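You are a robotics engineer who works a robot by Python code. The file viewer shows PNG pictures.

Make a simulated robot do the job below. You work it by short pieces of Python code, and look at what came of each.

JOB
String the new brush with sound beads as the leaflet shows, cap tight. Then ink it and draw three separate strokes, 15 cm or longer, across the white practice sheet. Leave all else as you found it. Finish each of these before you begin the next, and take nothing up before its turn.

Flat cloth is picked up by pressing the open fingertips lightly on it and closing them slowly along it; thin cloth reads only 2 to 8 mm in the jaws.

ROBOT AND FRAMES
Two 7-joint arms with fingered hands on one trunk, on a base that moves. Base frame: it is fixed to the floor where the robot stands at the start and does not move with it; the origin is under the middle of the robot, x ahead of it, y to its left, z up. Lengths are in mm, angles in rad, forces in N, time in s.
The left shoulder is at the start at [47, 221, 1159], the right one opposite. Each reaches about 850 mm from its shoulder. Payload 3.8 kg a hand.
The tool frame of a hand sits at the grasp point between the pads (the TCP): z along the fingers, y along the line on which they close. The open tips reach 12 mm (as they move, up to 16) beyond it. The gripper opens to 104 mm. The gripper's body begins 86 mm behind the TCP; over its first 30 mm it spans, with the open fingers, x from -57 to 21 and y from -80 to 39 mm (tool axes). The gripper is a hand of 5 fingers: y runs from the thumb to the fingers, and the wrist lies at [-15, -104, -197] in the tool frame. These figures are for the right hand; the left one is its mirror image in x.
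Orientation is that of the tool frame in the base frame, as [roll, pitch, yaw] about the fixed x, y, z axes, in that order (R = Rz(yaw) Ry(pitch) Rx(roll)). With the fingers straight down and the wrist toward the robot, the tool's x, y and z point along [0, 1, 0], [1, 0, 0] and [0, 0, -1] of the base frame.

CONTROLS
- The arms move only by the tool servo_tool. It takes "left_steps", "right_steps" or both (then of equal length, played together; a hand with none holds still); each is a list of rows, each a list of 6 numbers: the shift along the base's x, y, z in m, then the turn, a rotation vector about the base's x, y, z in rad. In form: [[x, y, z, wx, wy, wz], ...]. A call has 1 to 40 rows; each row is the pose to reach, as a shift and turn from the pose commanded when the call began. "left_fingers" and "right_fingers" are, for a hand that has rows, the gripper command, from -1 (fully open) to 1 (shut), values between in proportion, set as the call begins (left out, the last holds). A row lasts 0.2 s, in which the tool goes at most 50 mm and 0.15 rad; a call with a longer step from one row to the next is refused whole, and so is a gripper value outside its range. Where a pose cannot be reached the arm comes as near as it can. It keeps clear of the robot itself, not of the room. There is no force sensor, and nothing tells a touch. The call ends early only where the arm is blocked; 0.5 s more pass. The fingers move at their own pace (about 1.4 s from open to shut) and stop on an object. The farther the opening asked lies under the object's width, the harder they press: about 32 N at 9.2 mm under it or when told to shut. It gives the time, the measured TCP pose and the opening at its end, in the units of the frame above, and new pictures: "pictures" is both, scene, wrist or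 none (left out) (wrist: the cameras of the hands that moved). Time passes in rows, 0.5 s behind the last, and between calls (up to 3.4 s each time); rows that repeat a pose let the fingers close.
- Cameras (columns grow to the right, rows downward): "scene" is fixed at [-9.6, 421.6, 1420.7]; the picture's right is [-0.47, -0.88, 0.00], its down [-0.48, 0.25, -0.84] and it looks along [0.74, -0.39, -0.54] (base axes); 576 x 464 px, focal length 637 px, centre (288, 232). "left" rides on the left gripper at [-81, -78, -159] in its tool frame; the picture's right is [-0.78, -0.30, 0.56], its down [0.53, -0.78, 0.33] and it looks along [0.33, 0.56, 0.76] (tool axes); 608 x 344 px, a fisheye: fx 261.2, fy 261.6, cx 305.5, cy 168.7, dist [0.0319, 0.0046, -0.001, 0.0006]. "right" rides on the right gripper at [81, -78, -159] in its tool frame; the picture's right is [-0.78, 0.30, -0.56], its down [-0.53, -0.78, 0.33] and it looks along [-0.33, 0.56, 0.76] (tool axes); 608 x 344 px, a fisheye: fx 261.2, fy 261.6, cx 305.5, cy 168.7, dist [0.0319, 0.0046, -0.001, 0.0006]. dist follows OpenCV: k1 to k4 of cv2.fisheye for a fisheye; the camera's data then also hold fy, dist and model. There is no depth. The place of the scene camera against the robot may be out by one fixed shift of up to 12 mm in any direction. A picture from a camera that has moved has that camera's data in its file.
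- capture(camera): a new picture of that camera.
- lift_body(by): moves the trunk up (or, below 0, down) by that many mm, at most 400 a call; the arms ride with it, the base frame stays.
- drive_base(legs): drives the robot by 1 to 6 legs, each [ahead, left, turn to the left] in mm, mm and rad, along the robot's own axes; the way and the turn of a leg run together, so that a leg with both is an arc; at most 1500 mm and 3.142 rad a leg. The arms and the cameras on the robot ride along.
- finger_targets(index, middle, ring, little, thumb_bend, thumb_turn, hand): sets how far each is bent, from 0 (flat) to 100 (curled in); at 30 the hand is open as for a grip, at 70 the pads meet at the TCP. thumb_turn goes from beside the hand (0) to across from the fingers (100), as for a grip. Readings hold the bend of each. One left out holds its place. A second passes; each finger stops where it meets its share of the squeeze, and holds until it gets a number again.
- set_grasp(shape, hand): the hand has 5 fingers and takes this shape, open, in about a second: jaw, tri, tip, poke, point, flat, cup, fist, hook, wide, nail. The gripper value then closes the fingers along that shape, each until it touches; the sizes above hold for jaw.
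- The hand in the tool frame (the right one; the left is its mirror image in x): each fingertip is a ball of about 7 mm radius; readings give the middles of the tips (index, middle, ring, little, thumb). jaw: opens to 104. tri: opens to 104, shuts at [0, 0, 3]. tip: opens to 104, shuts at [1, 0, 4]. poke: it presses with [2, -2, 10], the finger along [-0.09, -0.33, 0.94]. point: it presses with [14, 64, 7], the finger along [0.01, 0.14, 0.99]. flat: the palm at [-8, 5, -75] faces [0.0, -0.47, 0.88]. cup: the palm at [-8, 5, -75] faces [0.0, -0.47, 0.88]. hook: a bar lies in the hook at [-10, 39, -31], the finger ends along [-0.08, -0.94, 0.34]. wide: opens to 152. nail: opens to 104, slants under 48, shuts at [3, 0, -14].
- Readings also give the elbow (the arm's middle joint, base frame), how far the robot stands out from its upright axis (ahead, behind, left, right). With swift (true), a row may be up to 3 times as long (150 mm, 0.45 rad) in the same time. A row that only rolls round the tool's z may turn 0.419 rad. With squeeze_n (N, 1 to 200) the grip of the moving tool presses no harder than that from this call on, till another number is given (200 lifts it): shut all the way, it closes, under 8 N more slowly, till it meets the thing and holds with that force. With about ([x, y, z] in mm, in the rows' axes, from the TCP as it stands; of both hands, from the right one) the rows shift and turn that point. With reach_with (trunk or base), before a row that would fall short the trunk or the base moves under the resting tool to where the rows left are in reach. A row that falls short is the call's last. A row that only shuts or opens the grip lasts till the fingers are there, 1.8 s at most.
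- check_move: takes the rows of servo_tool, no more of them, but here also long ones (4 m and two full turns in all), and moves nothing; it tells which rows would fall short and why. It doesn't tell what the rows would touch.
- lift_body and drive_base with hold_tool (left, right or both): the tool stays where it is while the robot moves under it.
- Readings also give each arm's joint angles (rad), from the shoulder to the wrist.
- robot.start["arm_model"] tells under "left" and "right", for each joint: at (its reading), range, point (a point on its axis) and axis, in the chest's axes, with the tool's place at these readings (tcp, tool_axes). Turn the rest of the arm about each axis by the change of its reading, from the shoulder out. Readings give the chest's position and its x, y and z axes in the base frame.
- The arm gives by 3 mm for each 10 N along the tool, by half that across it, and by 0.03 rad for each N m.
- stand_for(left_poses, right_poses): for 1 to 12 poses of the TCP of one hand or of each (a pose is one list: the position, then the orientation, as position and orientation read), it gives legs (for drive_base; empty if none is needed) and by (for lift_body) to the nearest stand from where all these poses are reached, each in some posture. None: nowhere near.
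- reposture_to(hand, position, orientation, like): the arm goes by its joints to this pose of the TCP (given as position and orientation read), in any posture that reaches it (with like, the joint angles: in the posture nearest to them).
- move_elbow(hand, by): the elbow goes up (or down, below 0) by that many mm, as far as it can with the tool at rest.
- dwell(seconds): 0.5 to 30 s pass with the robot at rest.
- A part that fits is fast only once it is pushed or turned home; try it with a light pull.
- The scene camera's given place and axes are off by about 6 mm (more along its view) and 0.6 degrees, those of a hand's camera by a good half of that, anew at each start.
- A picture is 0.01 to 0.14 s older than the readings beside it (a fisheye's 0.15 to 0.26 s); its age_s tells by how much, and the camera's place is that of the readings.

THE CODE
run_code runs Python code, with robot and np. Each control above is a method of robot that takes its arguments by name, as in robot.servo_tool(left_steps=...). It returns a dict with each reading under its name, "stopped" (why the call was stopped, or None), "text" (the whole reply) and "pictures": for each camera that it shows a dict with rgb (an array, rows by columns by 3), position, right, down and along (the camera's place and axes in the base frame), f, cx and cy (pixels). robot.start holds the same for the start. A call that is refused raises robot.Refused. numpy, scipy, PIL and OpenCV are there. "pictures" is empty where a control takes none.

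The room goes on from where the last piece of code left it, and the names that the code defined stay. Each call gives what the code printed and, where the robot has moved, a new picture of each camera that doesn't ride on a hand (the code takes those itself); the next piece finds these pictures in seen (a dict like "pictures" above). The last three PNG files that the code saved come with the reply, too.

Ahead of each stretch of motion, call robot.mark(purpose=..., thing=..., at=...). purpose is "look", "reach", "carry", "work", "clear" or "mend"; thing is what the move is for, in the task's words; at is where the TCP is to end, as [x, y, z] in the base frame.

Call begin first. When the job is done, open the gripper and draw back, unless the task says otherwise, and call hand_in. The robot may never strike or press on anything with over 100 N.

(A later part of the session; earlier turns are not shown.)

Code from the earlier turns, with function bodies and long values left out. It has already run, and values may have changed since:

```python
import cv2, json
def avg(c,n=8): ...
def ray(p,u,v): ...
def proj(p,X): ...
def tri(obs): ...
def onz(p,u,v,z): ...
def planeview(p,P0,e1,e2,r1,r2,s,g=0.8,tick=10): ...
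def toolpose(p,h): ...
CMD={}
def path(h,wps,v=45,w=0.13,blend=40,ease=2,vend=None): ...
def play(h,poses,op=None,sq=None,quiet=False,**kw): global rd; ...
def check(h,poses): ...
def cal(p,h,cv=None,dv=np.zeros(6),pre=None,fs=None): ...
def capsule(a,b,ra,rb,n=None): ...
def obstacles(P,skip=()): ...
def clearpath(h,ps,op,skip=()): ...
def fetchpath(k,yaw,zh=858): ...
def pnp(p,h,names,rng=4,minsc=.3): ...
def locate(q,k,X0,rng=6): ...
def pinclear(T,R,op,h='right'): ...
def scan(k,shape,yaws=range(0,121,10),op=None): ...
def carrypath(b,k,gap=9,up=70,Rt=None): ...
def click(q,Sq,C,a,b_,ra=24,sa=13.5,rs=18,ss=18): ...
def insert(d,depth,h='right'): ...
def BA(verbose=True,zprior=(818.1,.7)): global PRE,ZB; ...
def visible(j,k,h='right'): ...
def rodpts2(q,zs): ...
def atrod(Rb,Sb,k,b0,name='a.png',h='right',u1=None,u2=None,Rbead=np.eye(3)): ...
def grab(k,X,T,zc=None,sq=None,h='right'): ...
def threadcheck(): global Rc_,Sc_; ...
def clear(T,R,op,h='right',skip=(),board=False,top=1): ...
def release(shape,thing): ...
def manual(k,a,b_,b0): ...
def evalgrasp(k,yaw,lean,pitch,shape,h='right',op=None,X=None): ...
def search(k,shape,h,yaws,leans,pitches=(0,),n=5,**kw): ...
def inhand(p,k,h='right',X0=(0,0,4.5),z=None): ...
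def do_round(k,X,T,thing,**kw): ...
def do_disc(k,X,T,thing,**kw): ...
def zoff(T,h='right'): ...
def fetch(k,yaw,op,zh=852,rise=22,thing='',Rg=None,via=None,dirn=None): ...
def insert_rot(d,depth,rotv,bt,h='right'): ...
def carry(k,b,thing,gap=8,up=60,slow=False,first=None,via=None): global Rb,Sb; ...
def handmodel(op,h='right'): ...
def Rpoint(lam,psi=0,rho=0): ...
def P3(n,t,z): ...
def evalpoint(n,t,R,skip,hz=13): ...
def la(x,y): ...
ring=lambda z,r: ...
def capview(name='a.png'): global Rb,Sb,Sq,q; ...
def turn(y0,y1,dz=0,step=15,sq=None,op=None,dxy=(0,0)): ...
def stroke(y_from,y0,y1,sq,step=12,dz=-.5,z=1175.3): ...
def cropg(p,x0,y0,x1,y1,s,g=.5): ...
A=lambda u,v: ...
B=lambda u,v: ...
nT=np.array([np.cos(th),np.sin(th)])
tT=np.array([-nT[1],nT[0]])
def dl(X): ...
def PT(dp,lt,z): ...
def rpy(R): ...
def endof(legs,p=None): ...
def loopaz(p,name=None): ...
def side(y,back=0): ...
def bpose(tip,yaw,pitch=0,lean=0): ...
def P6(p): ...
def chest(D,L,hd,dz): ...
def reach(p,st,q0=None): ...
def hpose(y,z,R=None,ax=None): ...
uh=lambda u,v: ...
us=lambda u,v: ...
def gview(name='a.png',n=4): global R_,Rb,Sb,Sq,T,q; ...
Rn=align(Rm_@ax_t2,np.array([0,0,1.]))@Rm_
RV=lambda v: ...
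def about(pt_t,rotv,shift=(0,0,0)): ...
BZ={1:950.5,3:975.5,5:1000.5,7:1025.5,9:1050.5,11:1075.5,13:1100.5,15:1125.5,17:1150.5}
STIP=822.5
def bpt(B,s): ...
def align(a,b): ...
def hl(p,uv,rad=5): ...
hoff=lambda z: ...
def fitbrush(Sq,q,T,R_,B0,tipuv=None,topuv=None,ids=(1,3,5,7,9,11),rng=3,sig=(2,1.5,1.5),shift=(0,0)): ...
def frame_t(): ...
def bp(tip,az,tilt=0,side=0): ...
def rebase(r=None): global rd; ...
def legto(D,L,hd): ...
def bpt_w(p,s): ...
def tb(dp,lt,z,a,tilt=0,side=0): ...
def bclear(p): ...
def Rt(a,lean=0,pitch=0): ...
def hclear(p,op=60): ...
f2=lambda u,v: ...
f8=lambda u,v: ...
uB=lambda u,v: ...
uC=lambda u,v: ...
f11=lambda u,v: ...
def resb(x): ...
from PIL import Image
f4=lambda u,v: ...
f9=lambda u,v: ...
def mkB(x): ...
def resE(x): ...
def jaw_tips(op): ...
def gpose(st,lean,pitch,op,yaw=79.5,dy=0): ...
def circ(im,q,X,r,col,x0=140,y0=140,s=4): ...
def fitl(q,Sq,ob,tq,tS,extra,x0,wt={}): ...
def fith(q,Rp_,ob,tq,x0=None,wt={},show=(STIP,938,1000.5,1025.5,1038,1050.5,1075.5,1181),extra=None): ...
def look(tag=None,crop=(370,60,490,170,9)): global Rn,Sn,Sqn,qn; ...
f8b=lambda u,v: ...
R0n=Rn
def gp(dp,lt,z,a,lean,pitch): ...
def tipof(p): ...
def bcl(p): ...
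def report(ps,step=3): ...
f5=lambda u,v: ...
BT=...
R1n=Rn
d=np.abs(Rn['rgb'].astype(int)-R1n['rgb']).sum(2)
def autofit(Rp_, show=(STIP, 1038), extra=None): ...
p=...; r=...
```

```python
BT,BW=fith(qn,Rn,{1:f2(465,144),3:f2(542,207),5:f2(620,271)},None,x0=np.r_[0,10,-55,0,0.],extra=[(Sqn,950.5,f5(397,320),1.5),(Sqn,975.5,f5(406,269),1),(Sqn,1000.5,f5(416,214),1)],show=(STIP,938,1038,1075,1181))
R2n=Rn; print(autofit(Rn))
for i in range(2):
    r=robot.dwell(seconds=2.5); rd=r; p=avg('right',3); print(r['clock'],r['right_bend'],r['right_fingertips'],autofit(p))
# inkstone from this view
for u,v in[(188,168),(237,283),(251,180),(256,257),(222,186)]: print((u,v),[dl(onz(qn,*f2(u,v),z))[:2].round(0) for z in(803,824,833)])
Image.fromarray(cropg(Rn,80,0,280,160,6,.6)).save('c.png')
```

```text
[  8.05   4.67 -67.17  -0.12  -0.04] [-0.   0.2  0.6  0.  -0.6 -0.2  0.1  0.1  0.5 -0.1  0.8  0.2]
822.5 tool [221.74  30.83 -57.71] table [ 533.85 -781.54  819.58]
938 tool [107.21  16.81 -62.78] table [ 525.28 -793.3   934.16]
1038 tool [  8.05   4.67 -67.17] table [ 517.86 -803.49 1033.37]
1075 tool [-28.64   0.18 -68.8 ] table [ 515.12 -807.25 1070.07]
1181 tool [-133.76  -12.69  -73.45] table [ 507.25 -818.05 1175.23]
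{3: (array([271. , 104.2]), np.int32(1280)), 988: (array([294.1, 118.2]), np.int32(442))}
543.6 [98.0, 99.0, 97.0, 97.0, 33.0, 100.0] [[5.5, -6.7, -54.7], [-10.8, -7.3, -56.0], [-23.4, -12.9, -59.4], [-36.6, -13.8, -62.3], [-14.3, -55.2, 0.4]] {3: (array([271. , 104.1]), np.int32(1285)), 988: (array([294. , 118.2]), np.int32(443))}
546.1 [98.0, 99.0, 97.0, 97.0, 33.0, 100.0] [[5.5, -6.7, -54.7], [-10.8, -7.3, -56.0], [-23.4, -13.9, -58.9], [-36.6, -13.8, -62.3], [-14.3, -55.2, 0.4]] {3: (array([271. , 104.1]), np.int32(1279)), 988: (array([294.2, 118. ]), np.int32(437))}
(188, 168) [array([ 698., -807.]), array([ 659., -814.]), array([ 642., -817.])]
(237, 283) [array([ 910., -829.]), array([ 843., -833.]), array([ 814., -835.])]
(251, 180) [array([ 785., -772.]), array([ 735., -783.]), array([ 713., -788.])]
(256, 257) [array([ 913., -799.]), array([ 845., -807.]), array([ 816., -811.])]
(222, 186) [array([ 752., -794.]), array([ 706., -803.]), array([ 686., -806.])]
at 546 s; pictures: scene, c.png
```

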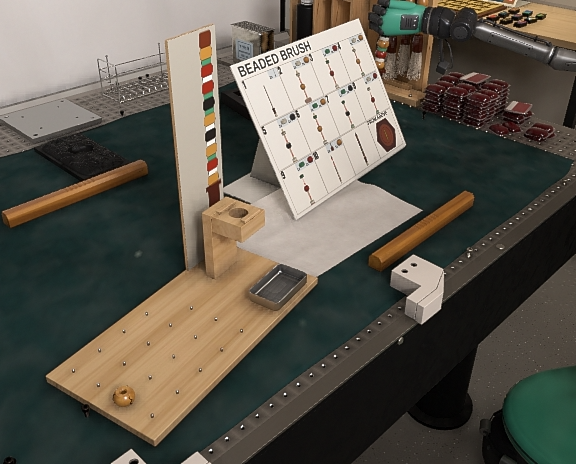

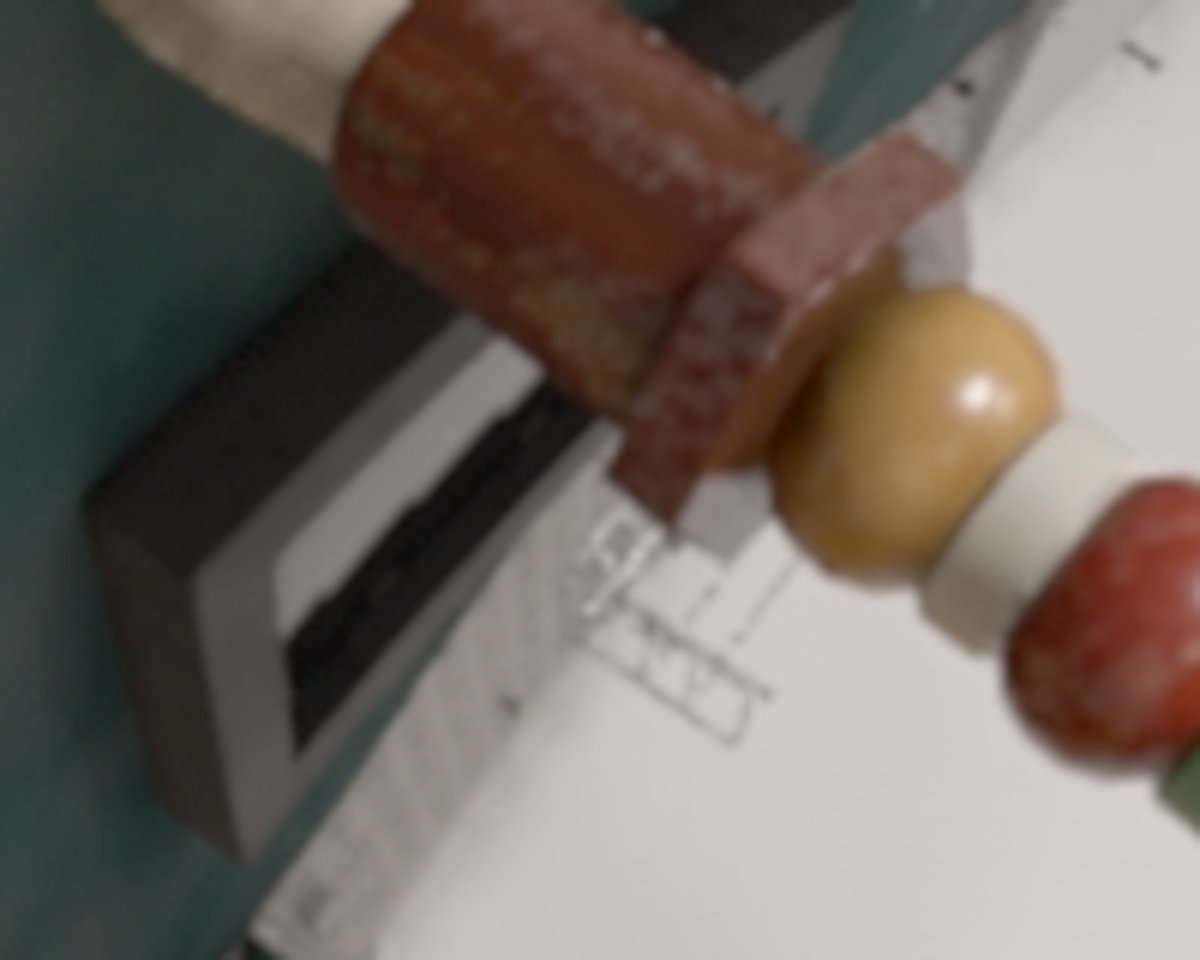

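```python
print(tipof(CMD['right']))
wp=[gp(620,-785,846,94,99,-19),gp(700,-765,858,97,106,-22),gp(764,-748,853,98,109,-22),gp(766,-748,830,98,109,-22)]
ps=path('right',wp,v=26,w=.09,blend=(40,30,12),ease=3); print(len(ps)); report(ps,2); print(check('right',ps+[gp(767,-748,812,98,109,-22)]))
p=ps[-1]; print('brush dir (table)',dl(PT(0,0,0)+p[1]@-BT[1]))
```

```text
[ 532.83 -779.18  820.63]
11
tip [ 541. -780.  823.] wrist [ 368. -874. 1057.] [(65, 'easel', 'palm'), (91, 'rack', 'cam'), (129, 'felt', 'cam')] [82, 152, 19]
tip [ 584. -783.  835.] wrist [ 394. -878. 1054.] [(75, 'easel', 'palm'), (88, 'rack', 'cam'), (129, 'felt', 'cam')] [85, 147, 31]
tip [ 654. -776.  851.] wrist [ 440. -875. 1045.] [(90, 'easel', 'palm'), (80, 'rack', 'wrist'), (126, 'felt', 'cam')] [106, 148, 47]
tip [ 718. -760.  856.] wrist [ 489. -863. 1031.] [(90, 'easel', 'wrist'), (73, 'rack', 'wrist'), (116, 'felt', 'cam')] [136, 158, 52]
tip [ 763. -748.  847.] wrist [ 529. -855. 1013.] [(96, 'easel', 'wrist'), (79, 'rack', 'wrist'), (101, 'felt', 'cam')] [160, 167, 44]
tip [ 766. -748.  830.] wrist [ 532. -854.  995.] [(96, 'easel', 'wrist'), (79, 'rack', 'wrist'), (83, 'felt', 'cam')] [157, 167, 26]
tip [ 766. -748.  830.] wrist [ 532. -854.  995.] [(96, 'easel', 'wrist'), (79, 'rack', 'wrist'), (83, 'felt', 'cam')] [157, 167, 26]
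every row is in reach
right fingertips at the last pose, as now bent (base frame): [[1355.0, -433.0, 1013.0], [1349.0, -436.0, 1028.0], [1343.0, -444.0, 1040.0], [1336.0, -446.0, 1051.0], [1405.0, -483.0, 1043.0]]
brush dir (table) [ 0.39  0.15 -0.91]
at 546 s; pictures: scene
```

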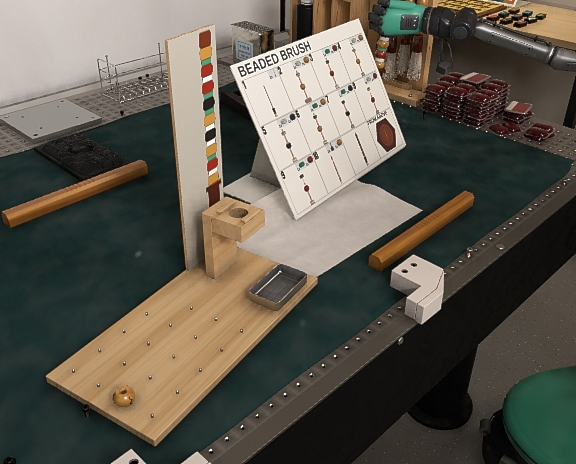

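```python
LN=104
wp=[gp(620,-785,846,94,97,-19),gp(700,-765,858,97,102,-22),gp(762,-748,853,98,LN,-22),gp(764,-748,834,98,LN,-22)]
ps=path('right',wp,v=24,w=.09,blend=(40,30,12),ease=3); t=check('right',ps+[gp(767,-748,810,98,LN,-22)]); print(t)
assert t.startswith('every row')
robot.mark(purpose='carry',thing='brush',at=ps[-1][0].tolist())
r=play('right',ps); print(r['right_fingertips'],r['right_bend'])
look(crop=(200,0,440,160,5)); print(autofit(Rn))
Image.fromarray(cropg(Rn,20,0,260,180,5,.5)).save('c.png')
```

```text
every row is in reach
right fingertips at the last pose, as now bent (base frame): [[1371.0, -426.0, 1017.0], [1367.0, -428.0, 1033.0], [1361.0, -436.0, 1045.0], [1355.0, -437.0, 1057.0], [1424.0, -474.0, 1045.0]]
t=549.0 rows=12 pos=[1419.8 -418.  1059.1] err=[ 0.27 -0.11 -0.21] rot=[-5.26 -4.95 -2.98] open=63.8 tips=[5.4, -5.6, -58.3],[-16.2, -54.8, 1.2] stopped=None
[[5.4, -5.6, -58.3], [-10.3, -8.0, -55.6], [-23.4, -13.9, -58.9], [-36.5, -13.6, -63.2], [-16.2, -54.8, 1.2]] [100.0, 99.0, 97.0, 97.0, 34.0, 100.0]
{3: (array([270. ,  99.1]), np.int32(1008)), 988: (array([292.1, 112.1]), np.int32(382))}
at 549 s; pictures: scene, a.png, b.png, c.png
```

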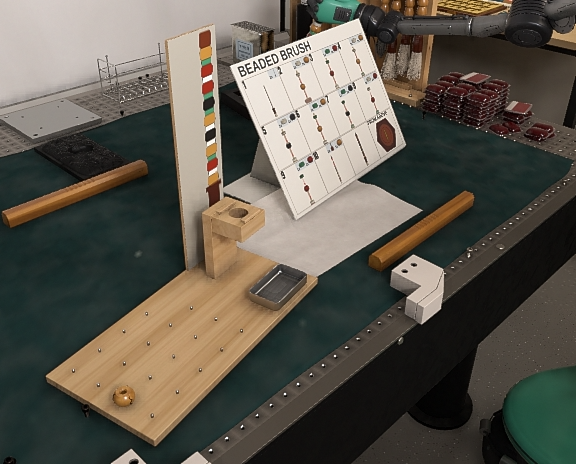

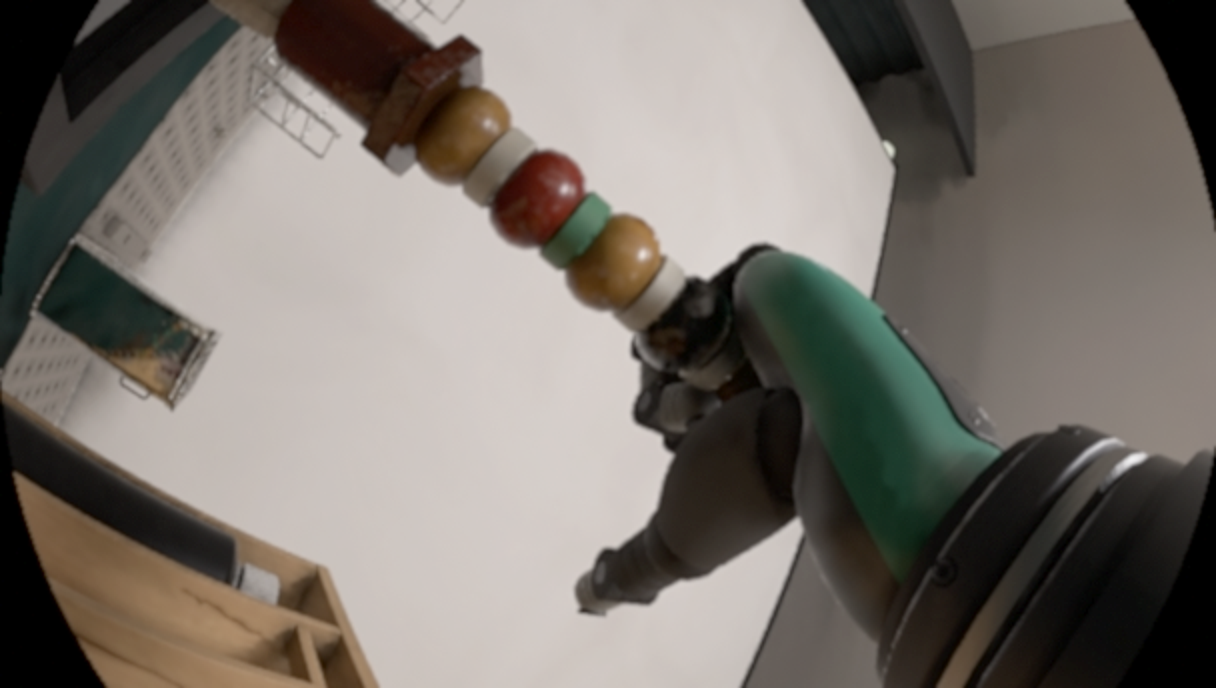

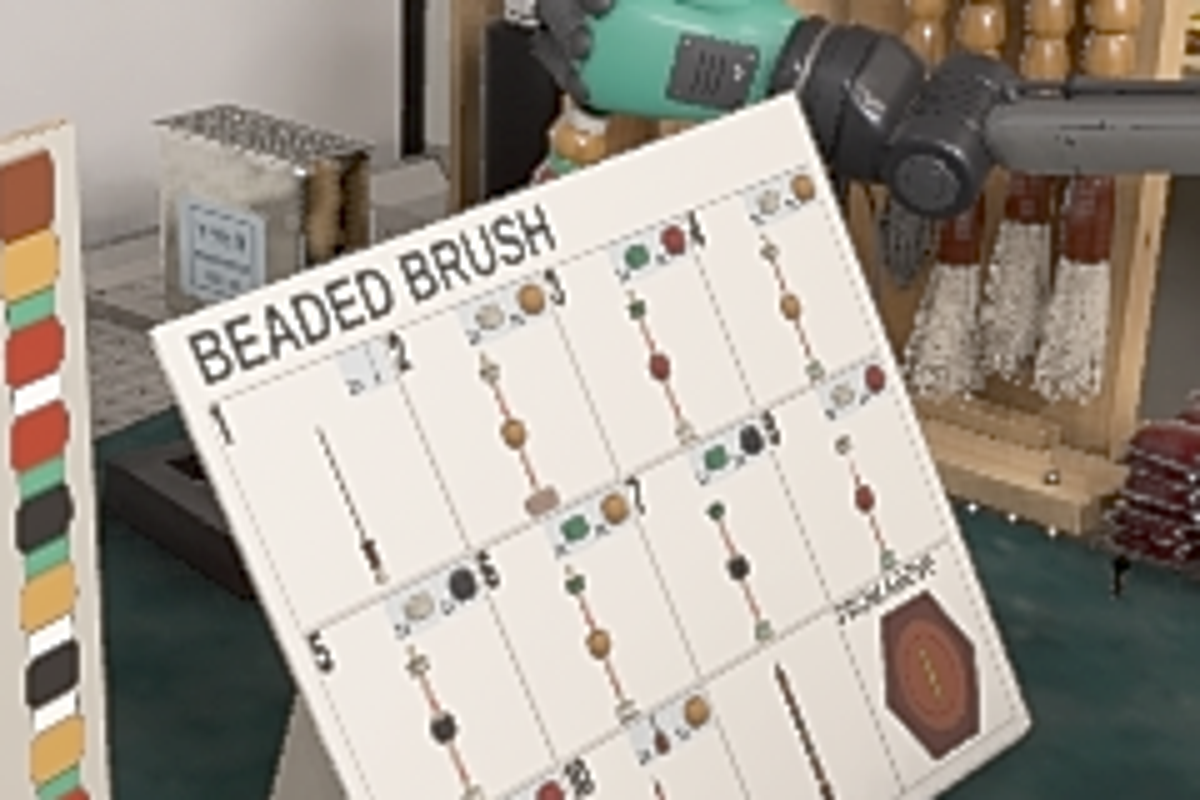

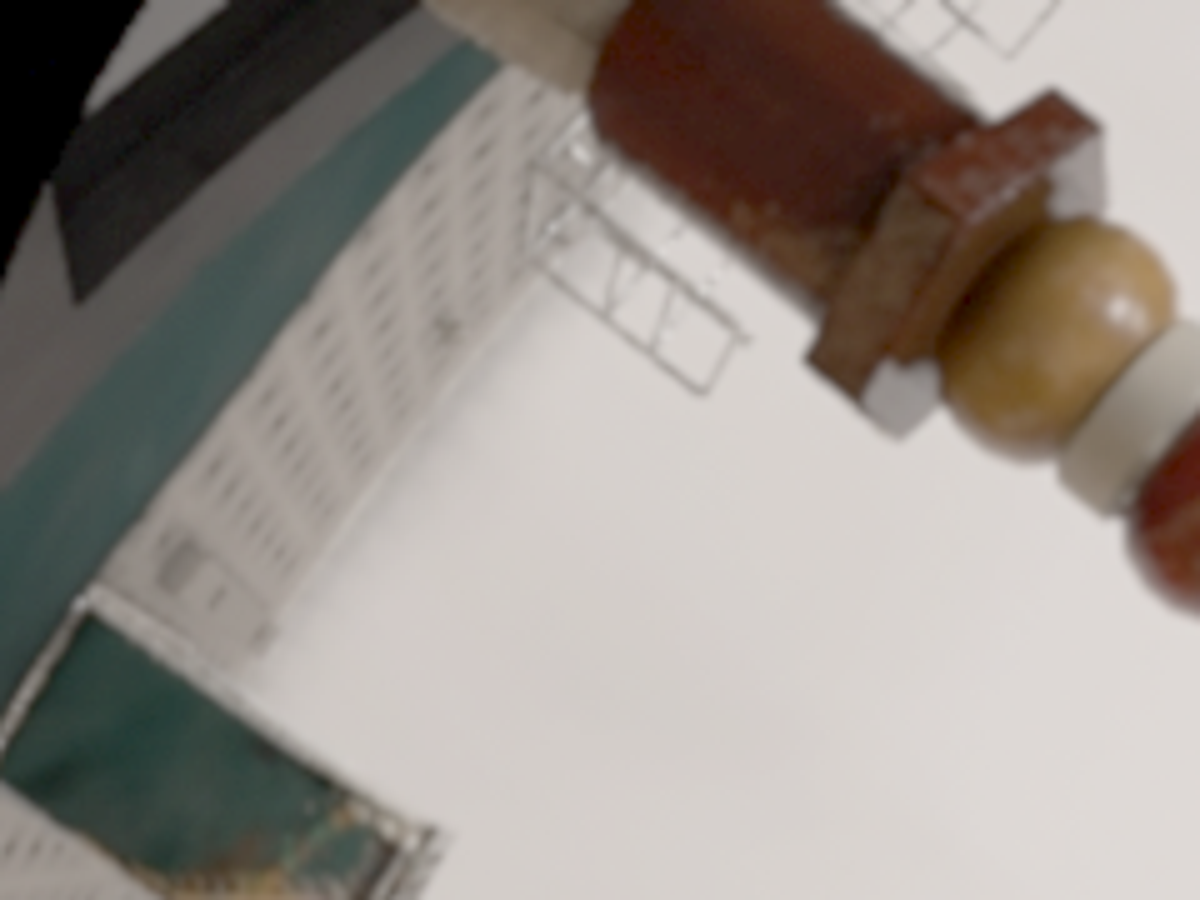

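```python
BT,BW=fith(qn,Rn,{1:f2(462,135),3:f2(538,198),5:f2(613,262)},None,x0=np.r_[8,5,-67,-.1,-.04],extra=[(Sqn,1000.5,(200+579/5-.4,137/5-.4),1)],show=(STIP,938,1038,1075,1181))
q2n=cal(R2n,'right'); f6=lambda u,v:(80+u/6-.42,v/6-.42); f5c=lambda u,v:(20+u/5-.4,v/5-.4)
X=tri([(q2n,*f6(297,757)),(qn,*f5c(78,303))]); print('far right inner corner',X)
X=X[0] if isinstance(X,tuple) else X; print(dl(X))
X2=tri([(q2n,*f6(243,862)),(qn,*f2(36,194))]); X2=X2[0] if isinstance(X2,tuple) else X2; print('far right outer top',dl(X2))
# far wall plane: through the corner, along e2
e2=0.22*np.r_[nT,0]+0.975*np.r_[tT,0]; e1=0.975*np.r_[nT,0]-0.22*np.r_[tT,0]
def onplane(q,uv,P0,n):
    d=ray(q,*uv); return q['position']+d*((P0-q['position'])@n)/(d@n)
for uv in [f5c(240,190),f5c(400,22),f5c(130,140),f5c(90,115),f5c(215,10)]: print(dl(onplane(qn,uv,X,e1)))
```

```text
[ 10.01   7.34 -64.82  -0.11  -0.02] [ 0.  -0.   0.   0.1 -0.  -0.1  0.   0.3]
822.5 tool [224.09  31.82 -61.2 ] table [ 760.98 -747.7   829.72]
938 tool [109.35  18.7  -63.14] table [ 728.85 -762.98  939.6 ]
1038 tool [ 10.01   7.34 -64.82] table [ 701.04 -776.21 1034.74]
1075 tool [-26.74   3.13 -65.44] table [ 690.75 -781.11 1069.94]
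1181 tool [-132.04   -8.91  -67.22] table [ 661.26 -795.13 1170.79]
far right inner corner (array([1485.16, -404.99,  829.71]), [array([-0.1,  0.2]), array([ 0.3, -0.4])])
[ 824.8  -805.54  829.71]
far right outer top [ 840.2  -834.43  829.46]
[ 831.64 -775.25  835.34]
[ 841.48 -731.64  829.52]
[ 830.45 -780.53  813.99]
[ 830.21 -781.6   804.96]
[ 836.66 -752.99  803.91]
at 549 s; pictures: none, as the robot has not moved
```

```python
P0=X.copy(); P0[2]=0
Ra_=avg('right',24); qa_=cal(Ra_,'right')
ims=[planeview(q_,P0,e2,np.array([0,0,1.]),(-25,85),(795,845),8,g=.4,tick=5) for q_ in(qa_,q2n)]
Image.fromarray(np.vstack(ims)).save('a.png')
```

```text
at 549 s; pictures: a.png
```

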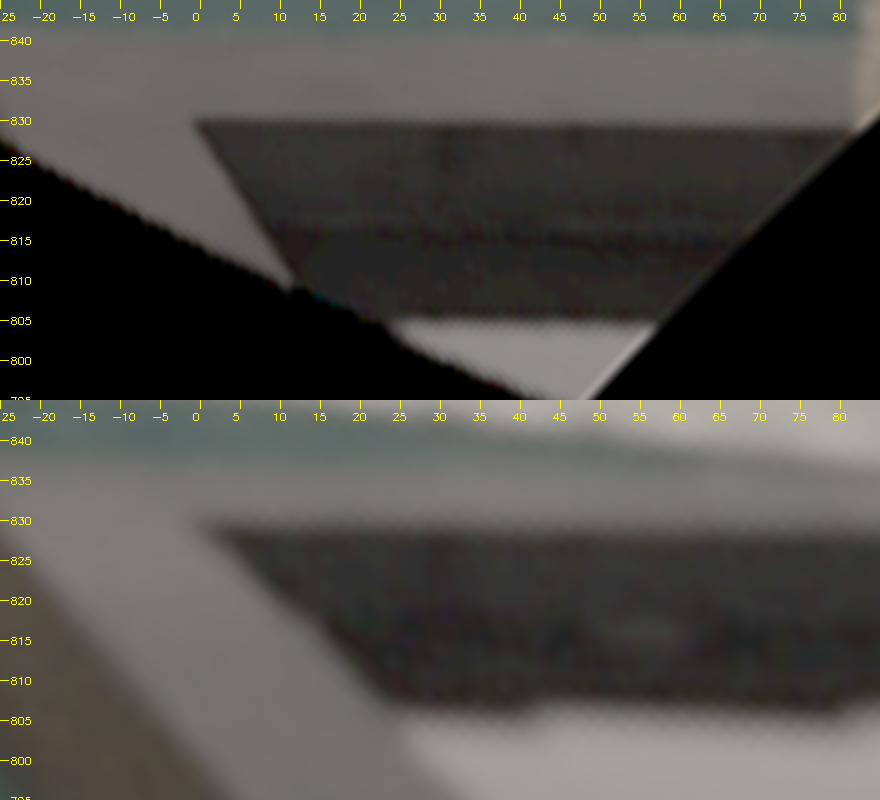

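```python
print(tipof(CMD['right']))
pd_=gp(767,-747,809,98,LN,-22)
ps=path('right',[pd_],v=6,w=.05,ease=1)+[pd_]*4
robot.mark(purpose='work',thing='ink the brush',at=pd_[0].tolist())
r=play('right',ps); print(r['right_fingertips'],r['right_bend'])
look(crop=(200,0,440,160,5)); print(autofit(Rn))
Image.fromarray(cropg(Rn,20,0,260,180,5,.5)).save('c.png')
```

```text
[ 761.5  -746.1   831.03]
t=551.4 rows=9 pos=[1425.1 -417.7 1038.2] err=[ 0.04 -0.49  0.93] rot=[-5.26 -4.95 -2.98] open=64.1 tips=[5.6, -5.8, -58.2],[-16.2, -54.8, 1.2] stopped=None
[[5.6, -5.8, -58.2], [-10.3, -8.0, -55.6], [-23.4, -13.9, -58.9], [-36.9, -14.0, -62.0], [-16.2, -54.8, 1.2]] [100.0, 99.0, 97.0, 97.0, 34.0, 100.0]
{3: (array([271.6,  97.1]), np.int32(796)), 988: (array([293. , 110.2]), np.int32(353))}
at 553 s; pictures: scene, a.png, b.png, c.png
```

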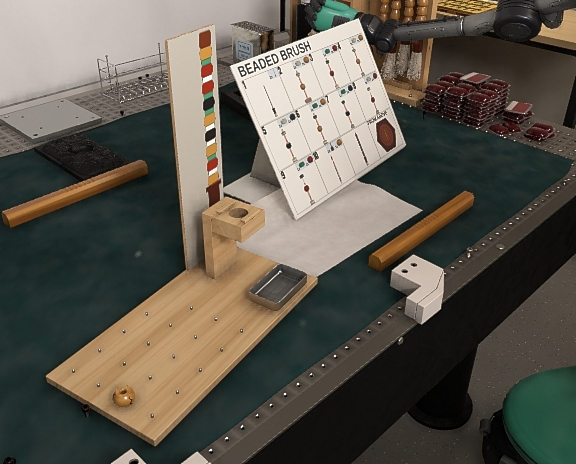

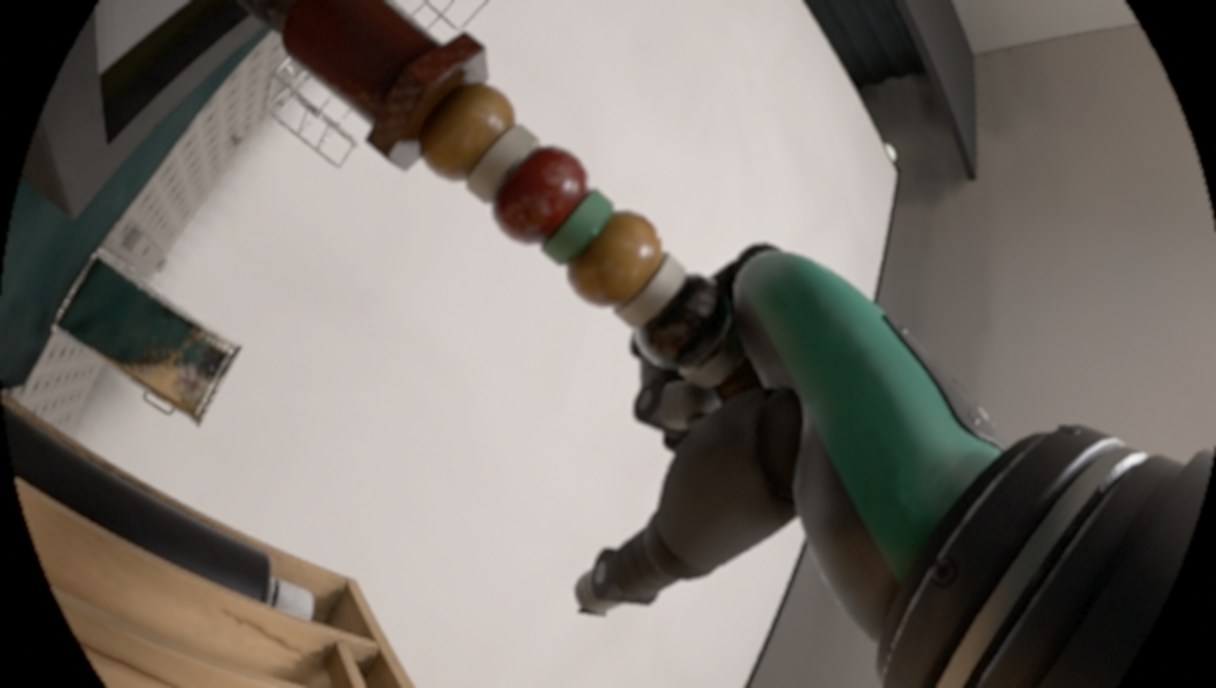

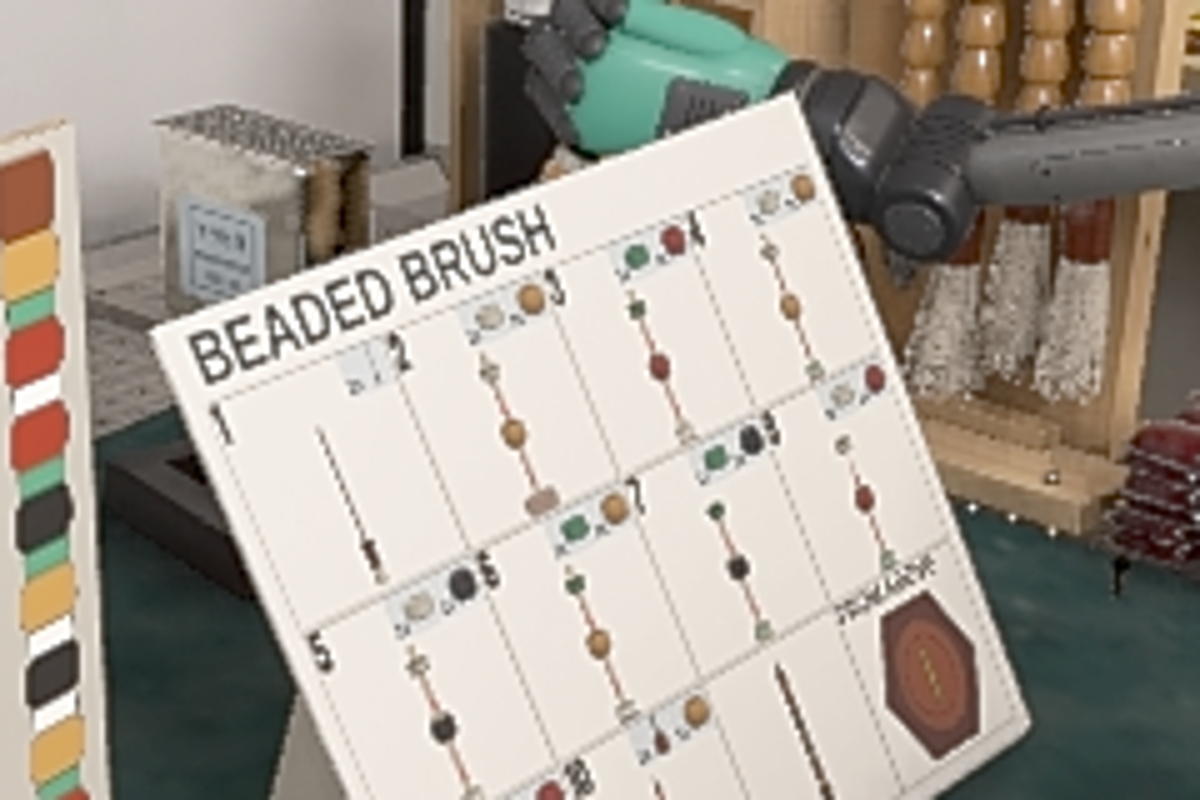

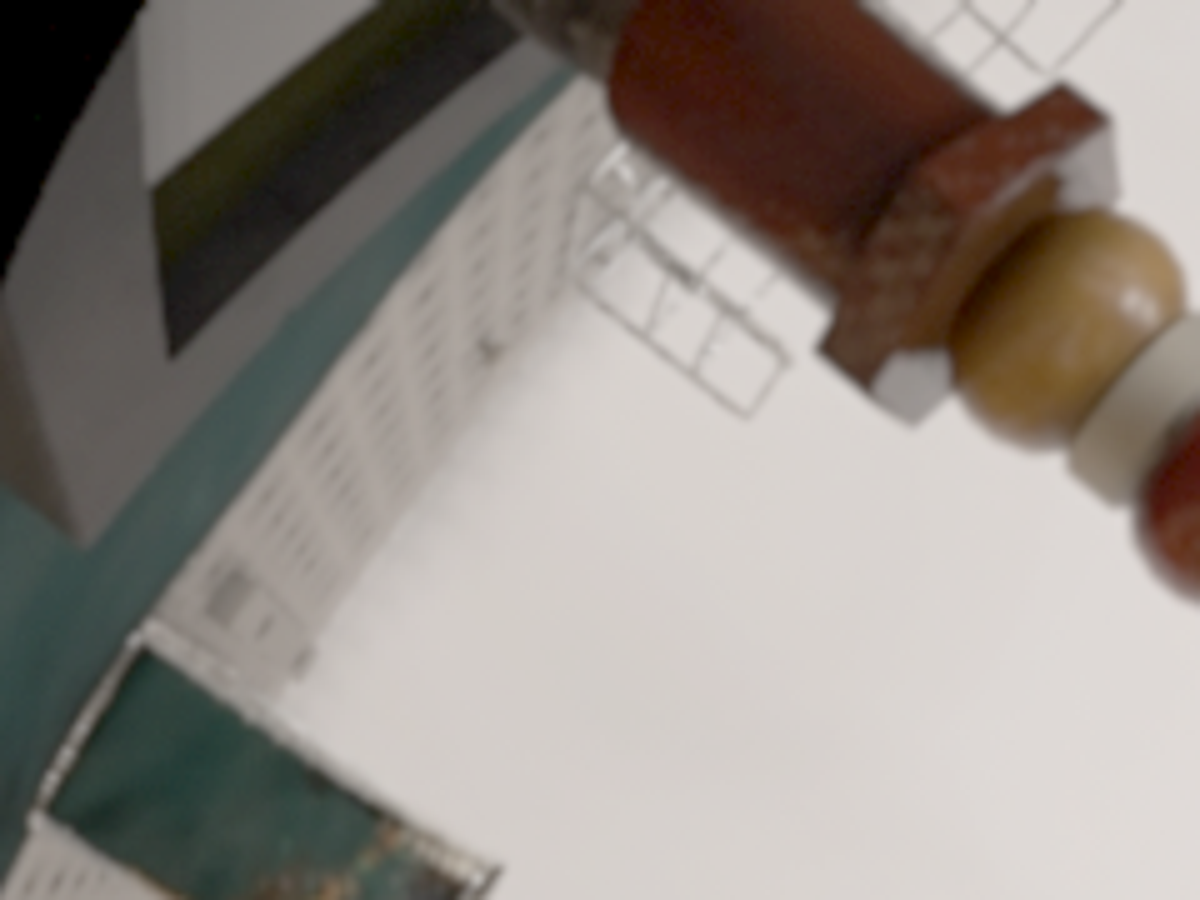

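```python
Sref3=avg('scene',12); Sq3=cal(Sref3,'scene')
nT3=np.r_[nT,0]; tT3=np.r_[tT,0]
Image.fromarray(planeview(Sq3,PT(0,0,804),-tT3,nT3,(60,700),(90,460),1.8,g=.9,tick=25)).save('a.png')
Image.fromarray(cropg(Sref3,200,160,490,310,4,1)).save('b.png')
Rx=avg('right',8); Image.fromarray(cropg(Rx,60,0,220,80,7,.5)).save('c.png')
for uv in [(845,421),(640,552),(718,360),(475,490),(590,438),(810,290)]: print(uv,dl(onz(Sq3,*f2(*uv),804)))
```

```text
(845, 421) [ 184.35 -518.74  804.  ]
(640, 552) [ 177.55 -224.68  804.  ]
(718, 360) [ 348.07 -525.73  804.  ]
(475, 490) [ 339.18 -187.03  804.  ]
(590, 438) [ 330.92 -320.9   804.  ]
(810, 290) [ 385.24 -733.45  804.  ]
at 560 s; pictures: a.png, b.png, c.png
```

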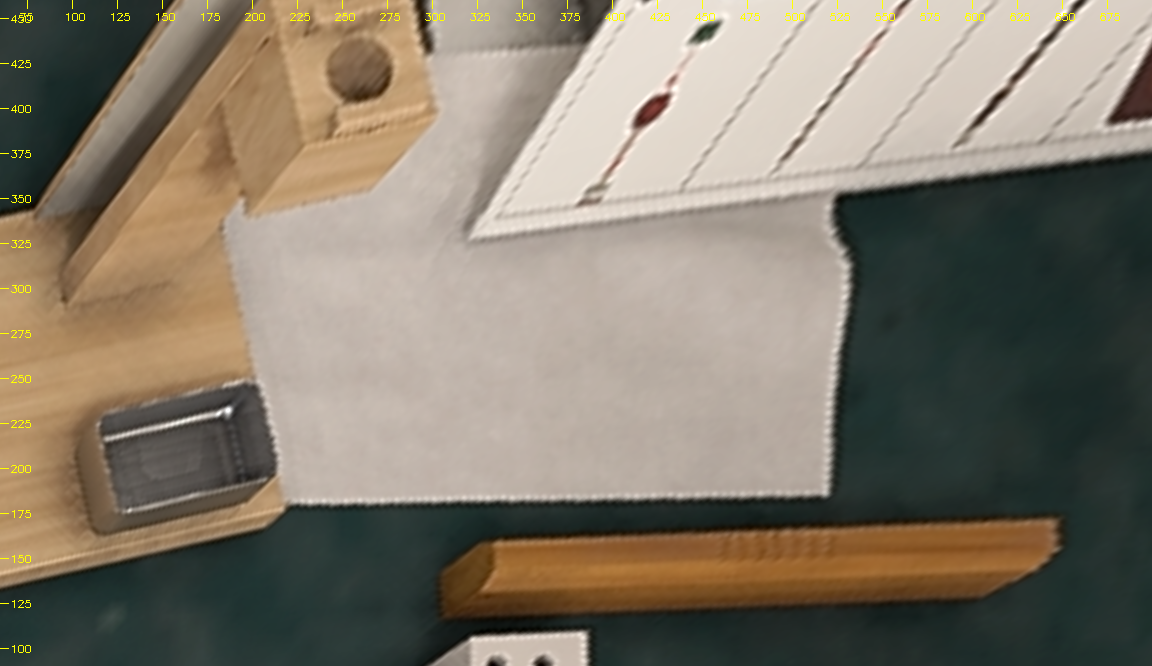

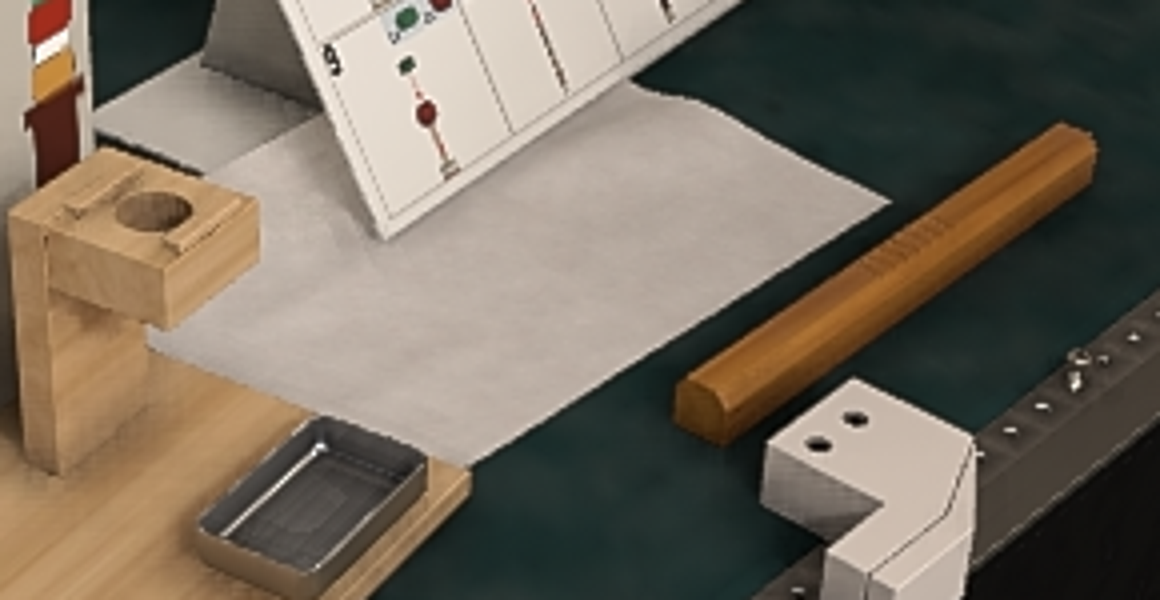

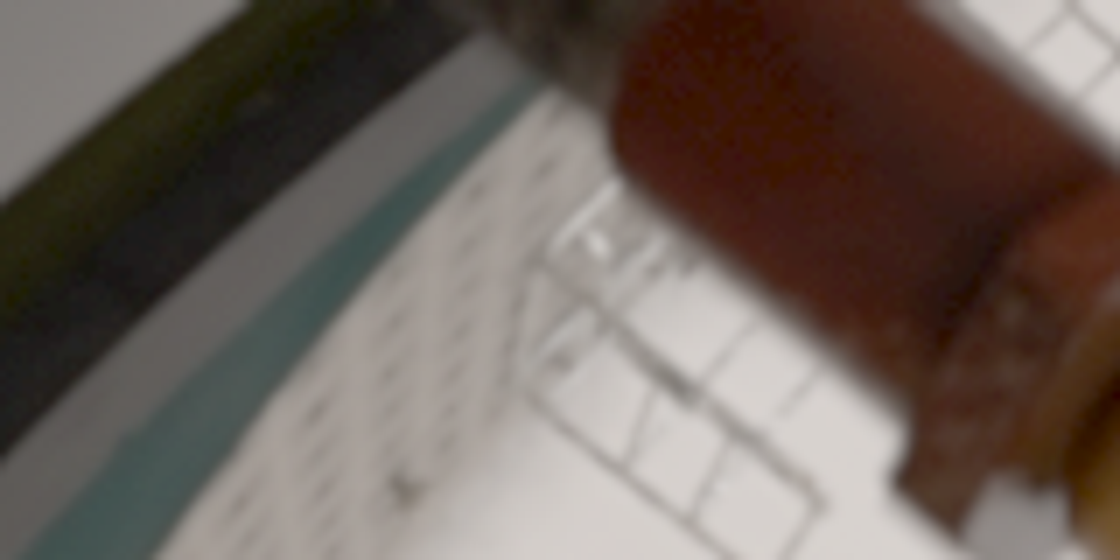

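```python
print(autofit(Rx))
BT,BW=fith(cal(Rx,'right'),Rx,{1:f2(467,130),3:f2(541,194),5:f2(615,259)},None,x0=np.r_[10,7,-65,-.1,-.02],show=(STIP,1038))
BT0=BT
AS,LS,PS=160,102,-15
def sp(dp,lt,z): return gp(dp,lt,z,AS,LS,PS)
wp=[gp(760,-748,858,98,LN,-22),gp(660,-788,858,97,100,-22),gp(520,-805,852,102,96,-22),gp(400,-805,850,120,96,-20),gp(290,-765,850,143,97,-18),gp(255,-620,846,155,100,-16),sp(280,-330,840),sp(286,-272,822)]
ps=path('right',wp,v=32,w=.1,blend=(14,50,50,50,50,60,25),ease=3); print(len(ps)); report(ps,2); print(check('right',ps))
ps_s=path('right',wp+[sp(286,-275,800),sp(286,-485,800),sp(248,-272,822),sp(248,-485,800),sp(210,-272,822),sp(210,-485,800)],v=400,w=2,blend=0,ease=0)
st_=wp+[sp(286,-275,800),sp(286,-485,800),sp(248,-272,822),sp(248,-485,800),sp(210,-272,822),sp(210,-485,800)]
print(check('right',st_)); report(st_[-6:],1)
print('brush dir',dl(PT(0,0,0)+st_[-1][1]@-BT[1]))
```

```text
{3: (array([271.2,  96.8]), np.int32(732)), 988: (array([293.1, 107.9]), np.int32(288))}
[ 10.25   6.69 -65.87  -0.15  -0.03] [-0.1  0.1  0.1 -0.1 -0.1  0.1]
822.5 tool [223.4   37.97 -60.4 ] table [ 769.51 -743.4   809.95]
1038 tool [ 10.25   6.69 -65.87] table [ 706.41 -777.89 1013.1 ]
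35
tip [ 768. -742.  818.] wrist [ 549. -854. 1006.] [(104, 'easel', 'wrist'), (79, 'rack', 'wrist'), (88, 'felt', 'cam')] [170, 167, 14]
tip [ 757. -749.  854.] wrist [ 539. -861. 1043.] [(108, 'easel', 'wrist'), (73, 'rack', 'wrist'), (125, 'felt', 'cam')] [171, 161, 51]
tip [ 691. -775.  858.] wrist [ 480. -884. 1056.] [(108, 'easel', 'wrist'), (56, 'rack', 'wrist'), (136, 'felt', 'cam')] [135, 138, 54]
tip [ 620. -792.  856.] wrist [ 420. -903. 1064.] [(103, 'easel', 'palm'), (64, 'rack', 'wrist'), (142, 'felt', 'cam')] [107, 121, 52]
tip [ 548. -801.  853.] wrist [ 361. -921. 1068.] [(102, 'easel', 'index'), (67, 'rack', 'cam'), (144, 'felt', 'cam')] [106, 114, 49]
tip [ 475. -804.  851.] wrist [ 309. -948. 1070.] [(122, 'easel', 'index'), (55, 'rack', 'cam'), (145, 'felt', 'cam')] [92, 129, 48]
tip [ 410. -802.  850.] wrist [ 275. -974. 1069.] [(135, 'easel', 'index'), (50, 'rack', 'cam'), (144, 'felt', 'cam')] [77, 128, 47]
tip [ 356. -789.  850.] wrist [ 256. -985. 1067.] [(141, 'easel', 'index'), (59, 'rack', 'cam'), (143, 'felt', 'cam')] [73, 139, 46]
tip [ 308. -768.  850.] wrist [ 246. -981. 1066.] [(151, 'easel', 'index'), (70, 'rack', 'cam'), (142, 'felt', 'cam')] [87, 159, 46]
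tip [ 279. -718.  849.] wrist [ 247. -941. 1061.] [(152, 'easel', 'thumb'), (90, 'rack', 'cam'), (138, 'felt', 'cam')] [100, 209, 45]
tip [ 265. -659.  847.] wrist [ 252. -888. 1055.] [(157, 'easel', 'thumb'), (108, 'rack', 'wrist'), (133, 'felt', 'cam')] [106, 266, 43]
tip [ 259. -598.  846.] wrist [ 260. -829. 1050.] [(149, 'easel', 'cam'), (142, 'rack', 'wrist'), (129, 'felt', 'cam')] [105, 324, 42]
tip [ 262. -535.  844.] wrist [ 270. -768. 1047.] [(127, 'easel', 'cam'), (188, 'rack', 'wrist'), (126, 'felt', 'cam')] [94, 383, 40]
tip [ 268. -473.  843.] wrist [ 280. -707. 1044.] [(112, 'easel', 'cam'), (241, 'rack', 'wrist'), (124, 'felt', 'cam')] [83, 443, 39]
tip [ 273. -410.  842.] wrist [ 289. -645. 1042.] [(97, 'easel', 'cam'), (297, 'rack', 'wrist'), (122, 'felt', 'cam')] [71, 500, 38]
tip [ 279. -347.  840.] wrist [ 299. -584. 1039.] [(82, 'easel', 'cam'), (354, 'rack', 'wrist'), (119, 'felt', 'cam')] [60, 557, 36]
tip [ 284. -294.  829.] wrist [ 306. -531. 1027.] [(66, 'easel', 'cam'), (400, 'rack', 'wrist'), (107, 'felt', 'cam')] [51, 604, 25]
tip [ 286. -272.  822.] wrist [ 308. -508. 1020.] [(59, 'easel', 'cam'), (420, 'rack', 'wrist'), (100, 'felt', 'cam')] [54, 623, 18]
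tip [ 286. -272.  822.] wrist [ 308. -508. 1020.] [(59, 'easel', 'cam'), (420, 'rack', 'wrist'), (100, 'felt', 'cam')] [54, 623, 18]
every row is in reach
right fingertips at the last pose, as now bent (base frame): [[859.0, -104.0, 1034.0], [861.0, -106.0, 1049.0], [866.0, -112.0, 1062.0], [864.0, -118.0, 1073.0], [921.0, -69.0, 1069.0]]
every row is in reach
right fingertips at the last pose, as now bent (base frame): [[846.0, -330.0, 1012.0], [848.0, -332.0, 1027.0], [853.0, -338.0, 1040.0], [851.0, -344.0, 1051.0], [908.0, -295.0, 1047.0]]
tip [ 286. -275.  800.] wrist [ 308. -511.  998.] [(48, 'easel', 'cam'), (412, 'rack', 'wrist'), (78, 'felt', 'cam')] [44, 613, -3]
tip [ 286. -485.  800.] wrist [ 308. -721.  998.] [(69, 'easel', 'cam'), (210, 'rack', 'wrist'), (78, 'felt', 'cam')] [50, 413, -3]
tip [ 248. -272.  822.] wrist [ 270. -508. 1020.] [(92, 'easel', 'cam'), (423, 'rack', 'wrist'), (100, 'felt', 'cam')] [85, 626, 18]
tip [ 248. -485.  800.] wrist [ 270. -721.  998.] [(102, 'easel', 'cam'), (216, 'rack', 'wrist'), (78, 'felt', 'cam')] [86, 418, -3]
tip [ 210. -272.  822.] wrist [ 232. -508. 1020.] [(125, 'easel', 'cam'), (429, 'rack', 'wrist'), (100, 'felt', 'cam')] [117, 631, 18]
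tip [ 210. -485.  800.] wrist [ 232. -721.  998.] [(135, 'easel', 'cam'), (227, 'rack', 'wrist'), (78, 'felt', 'cam')] [122, 426, -3]
tip [ 210. -485.  800.] wrist [ 232. -721.  998.] [(135, 'easel', 'cam'), (227, 'rack', 'wrist'), (78, 'felt', 'cam')] [122, 426, -3]
brush dir [-0.03  0.3  -0.95]
at 564 s; pictures: scene
```

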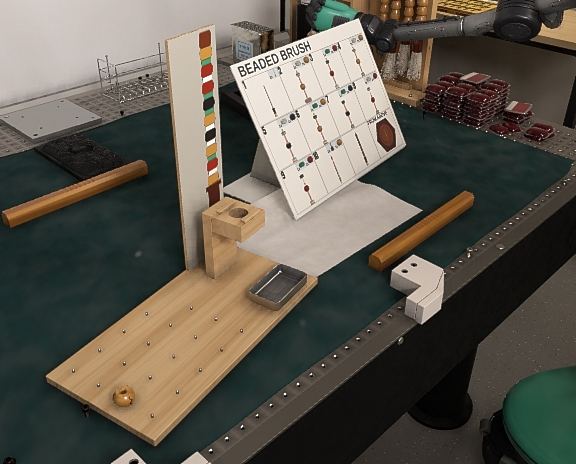

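```python
pl=path('right',[wp[0]],v=14,w=.05,ease=2)
robot.mark(purpose='work',thing='ink the brush',at=wp[0][0].tolist())
r=play('right',pl+[pl[-1]]*2); print(r['right_fingertips'],r['right_bend'])
Rn=avg('right',3); print(autofit(Rn)); Image.fromarray(cropg(Rn,0,0,608,344,2,.7)).save('a.png')
```

```text
t=565.9 rows=8 pos=[1416.6 -427.9 1085.7] err=[-1.7  -1.69  0.83] rot=[-4.03  3.19 -1.43] open=62.8 tips=[5.8, -6.0, -55.9],[-22.5, -52.4, -1.0] stopped=None
[[5.8, -6.0, -55.9], [-8.5, -8.3, -56.2], [-23.4, -13.0, -56.8], [-35.7, -12.4, -61.3], [-22.5, -52.4, -1.0]] [99.0, 99.0, 97.0, 96.0, 35.0, 100.0]
{3: (array([270.4,  96.4]), np.int32(977)), 988: (array([291.2, 109.9]), np.int32(384))}
at 566 s; pictures: scene, a.png
```

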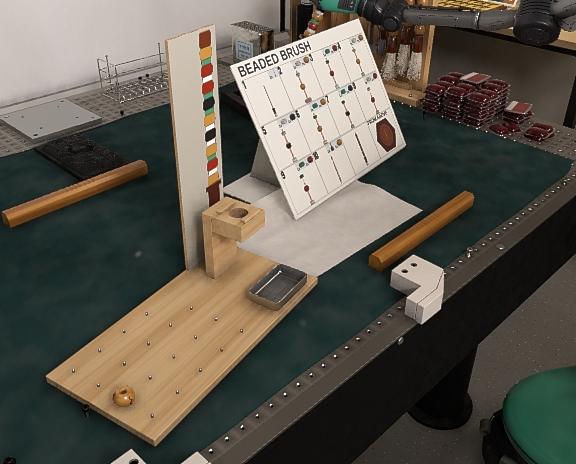

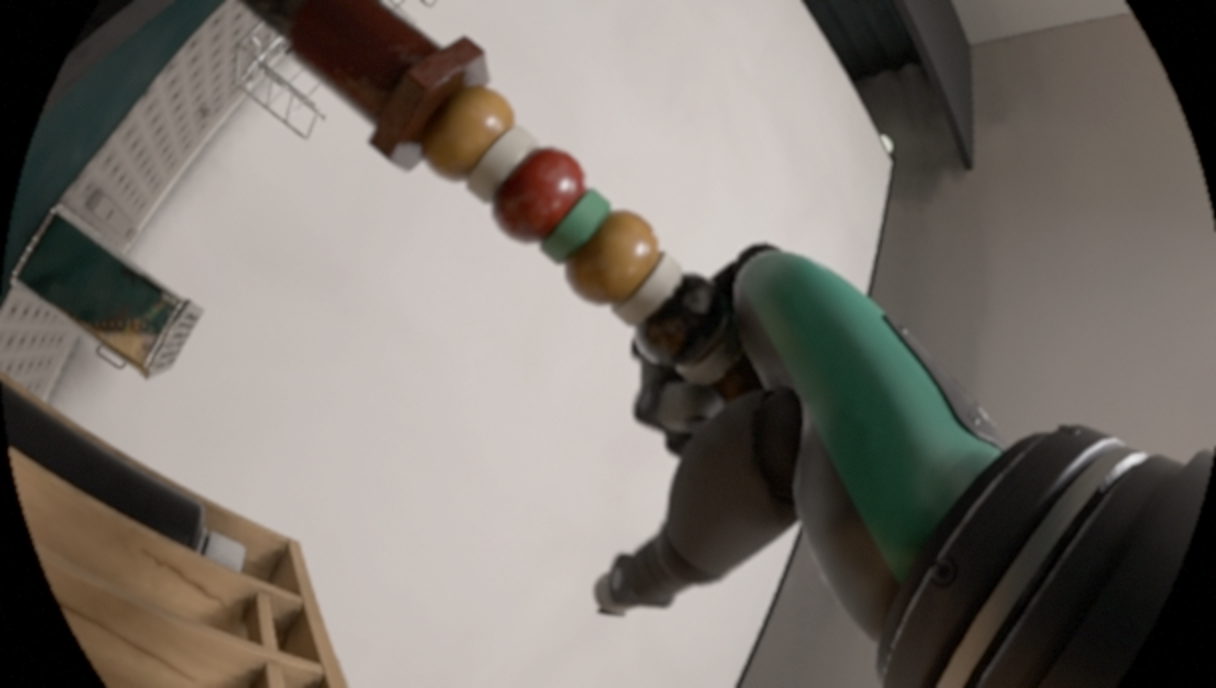

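```python
ps=path('right',wp[1:],v=30,w=.09,blend=(50,50,50,50,60,25),ease=3); print(len(ps))
robot.mark(purpose='carry',thing='brush',at=ps[-1][0].tolist())
r=play('right',ps); print(r['right_fingertips'],r['right_bend'],r['right_elbow'],r['right_joint angles'])
Rn=avg('right',4); qn=cal(Rn,'right'); Sn=avg('scene',4); Sqn=cal(Sn,'scene'); print(autofit(Rn))
Image.fromarray(cropg(Rn,0,0,608,344,2,.7)).save('a.png'); Image.fromarray(cropg(Sn,240,60,440,280,5,.8)).save('b.png')
```

```text
36
t=573.8 rows=36 pos=[ 871.3  -46.7 1051. ] err=[ 0.76 -0.21  0.4 ] rot=[ 3.86 -6.18 -9.04] open=63.5 tips=[6.0, -5.8, -57.0],[-26.8, -52.8, -2.3] stopped=None
[[6.0, -5.8, -57.0], [-10.0, -7.9, -55.6], [-24.6, -11.6, -60.1], [-36.9, -11.7, -65.1], [-26.8, -52.8, -2.3]] [100.0, 99.0, 98.0, 99.0, 33.0, 100.0] [867.3, -593.5, 1029.0] [0.136, 0.731, 0.204, 1.354, -0.496, 0.405, -0.424]
{3: (array([265.7,  95.8]), np.int32(822)), 988: (array([285.6, 113.3]), np.int32(377))}
at 575 s; pictures: scene, a.png, b.png
```

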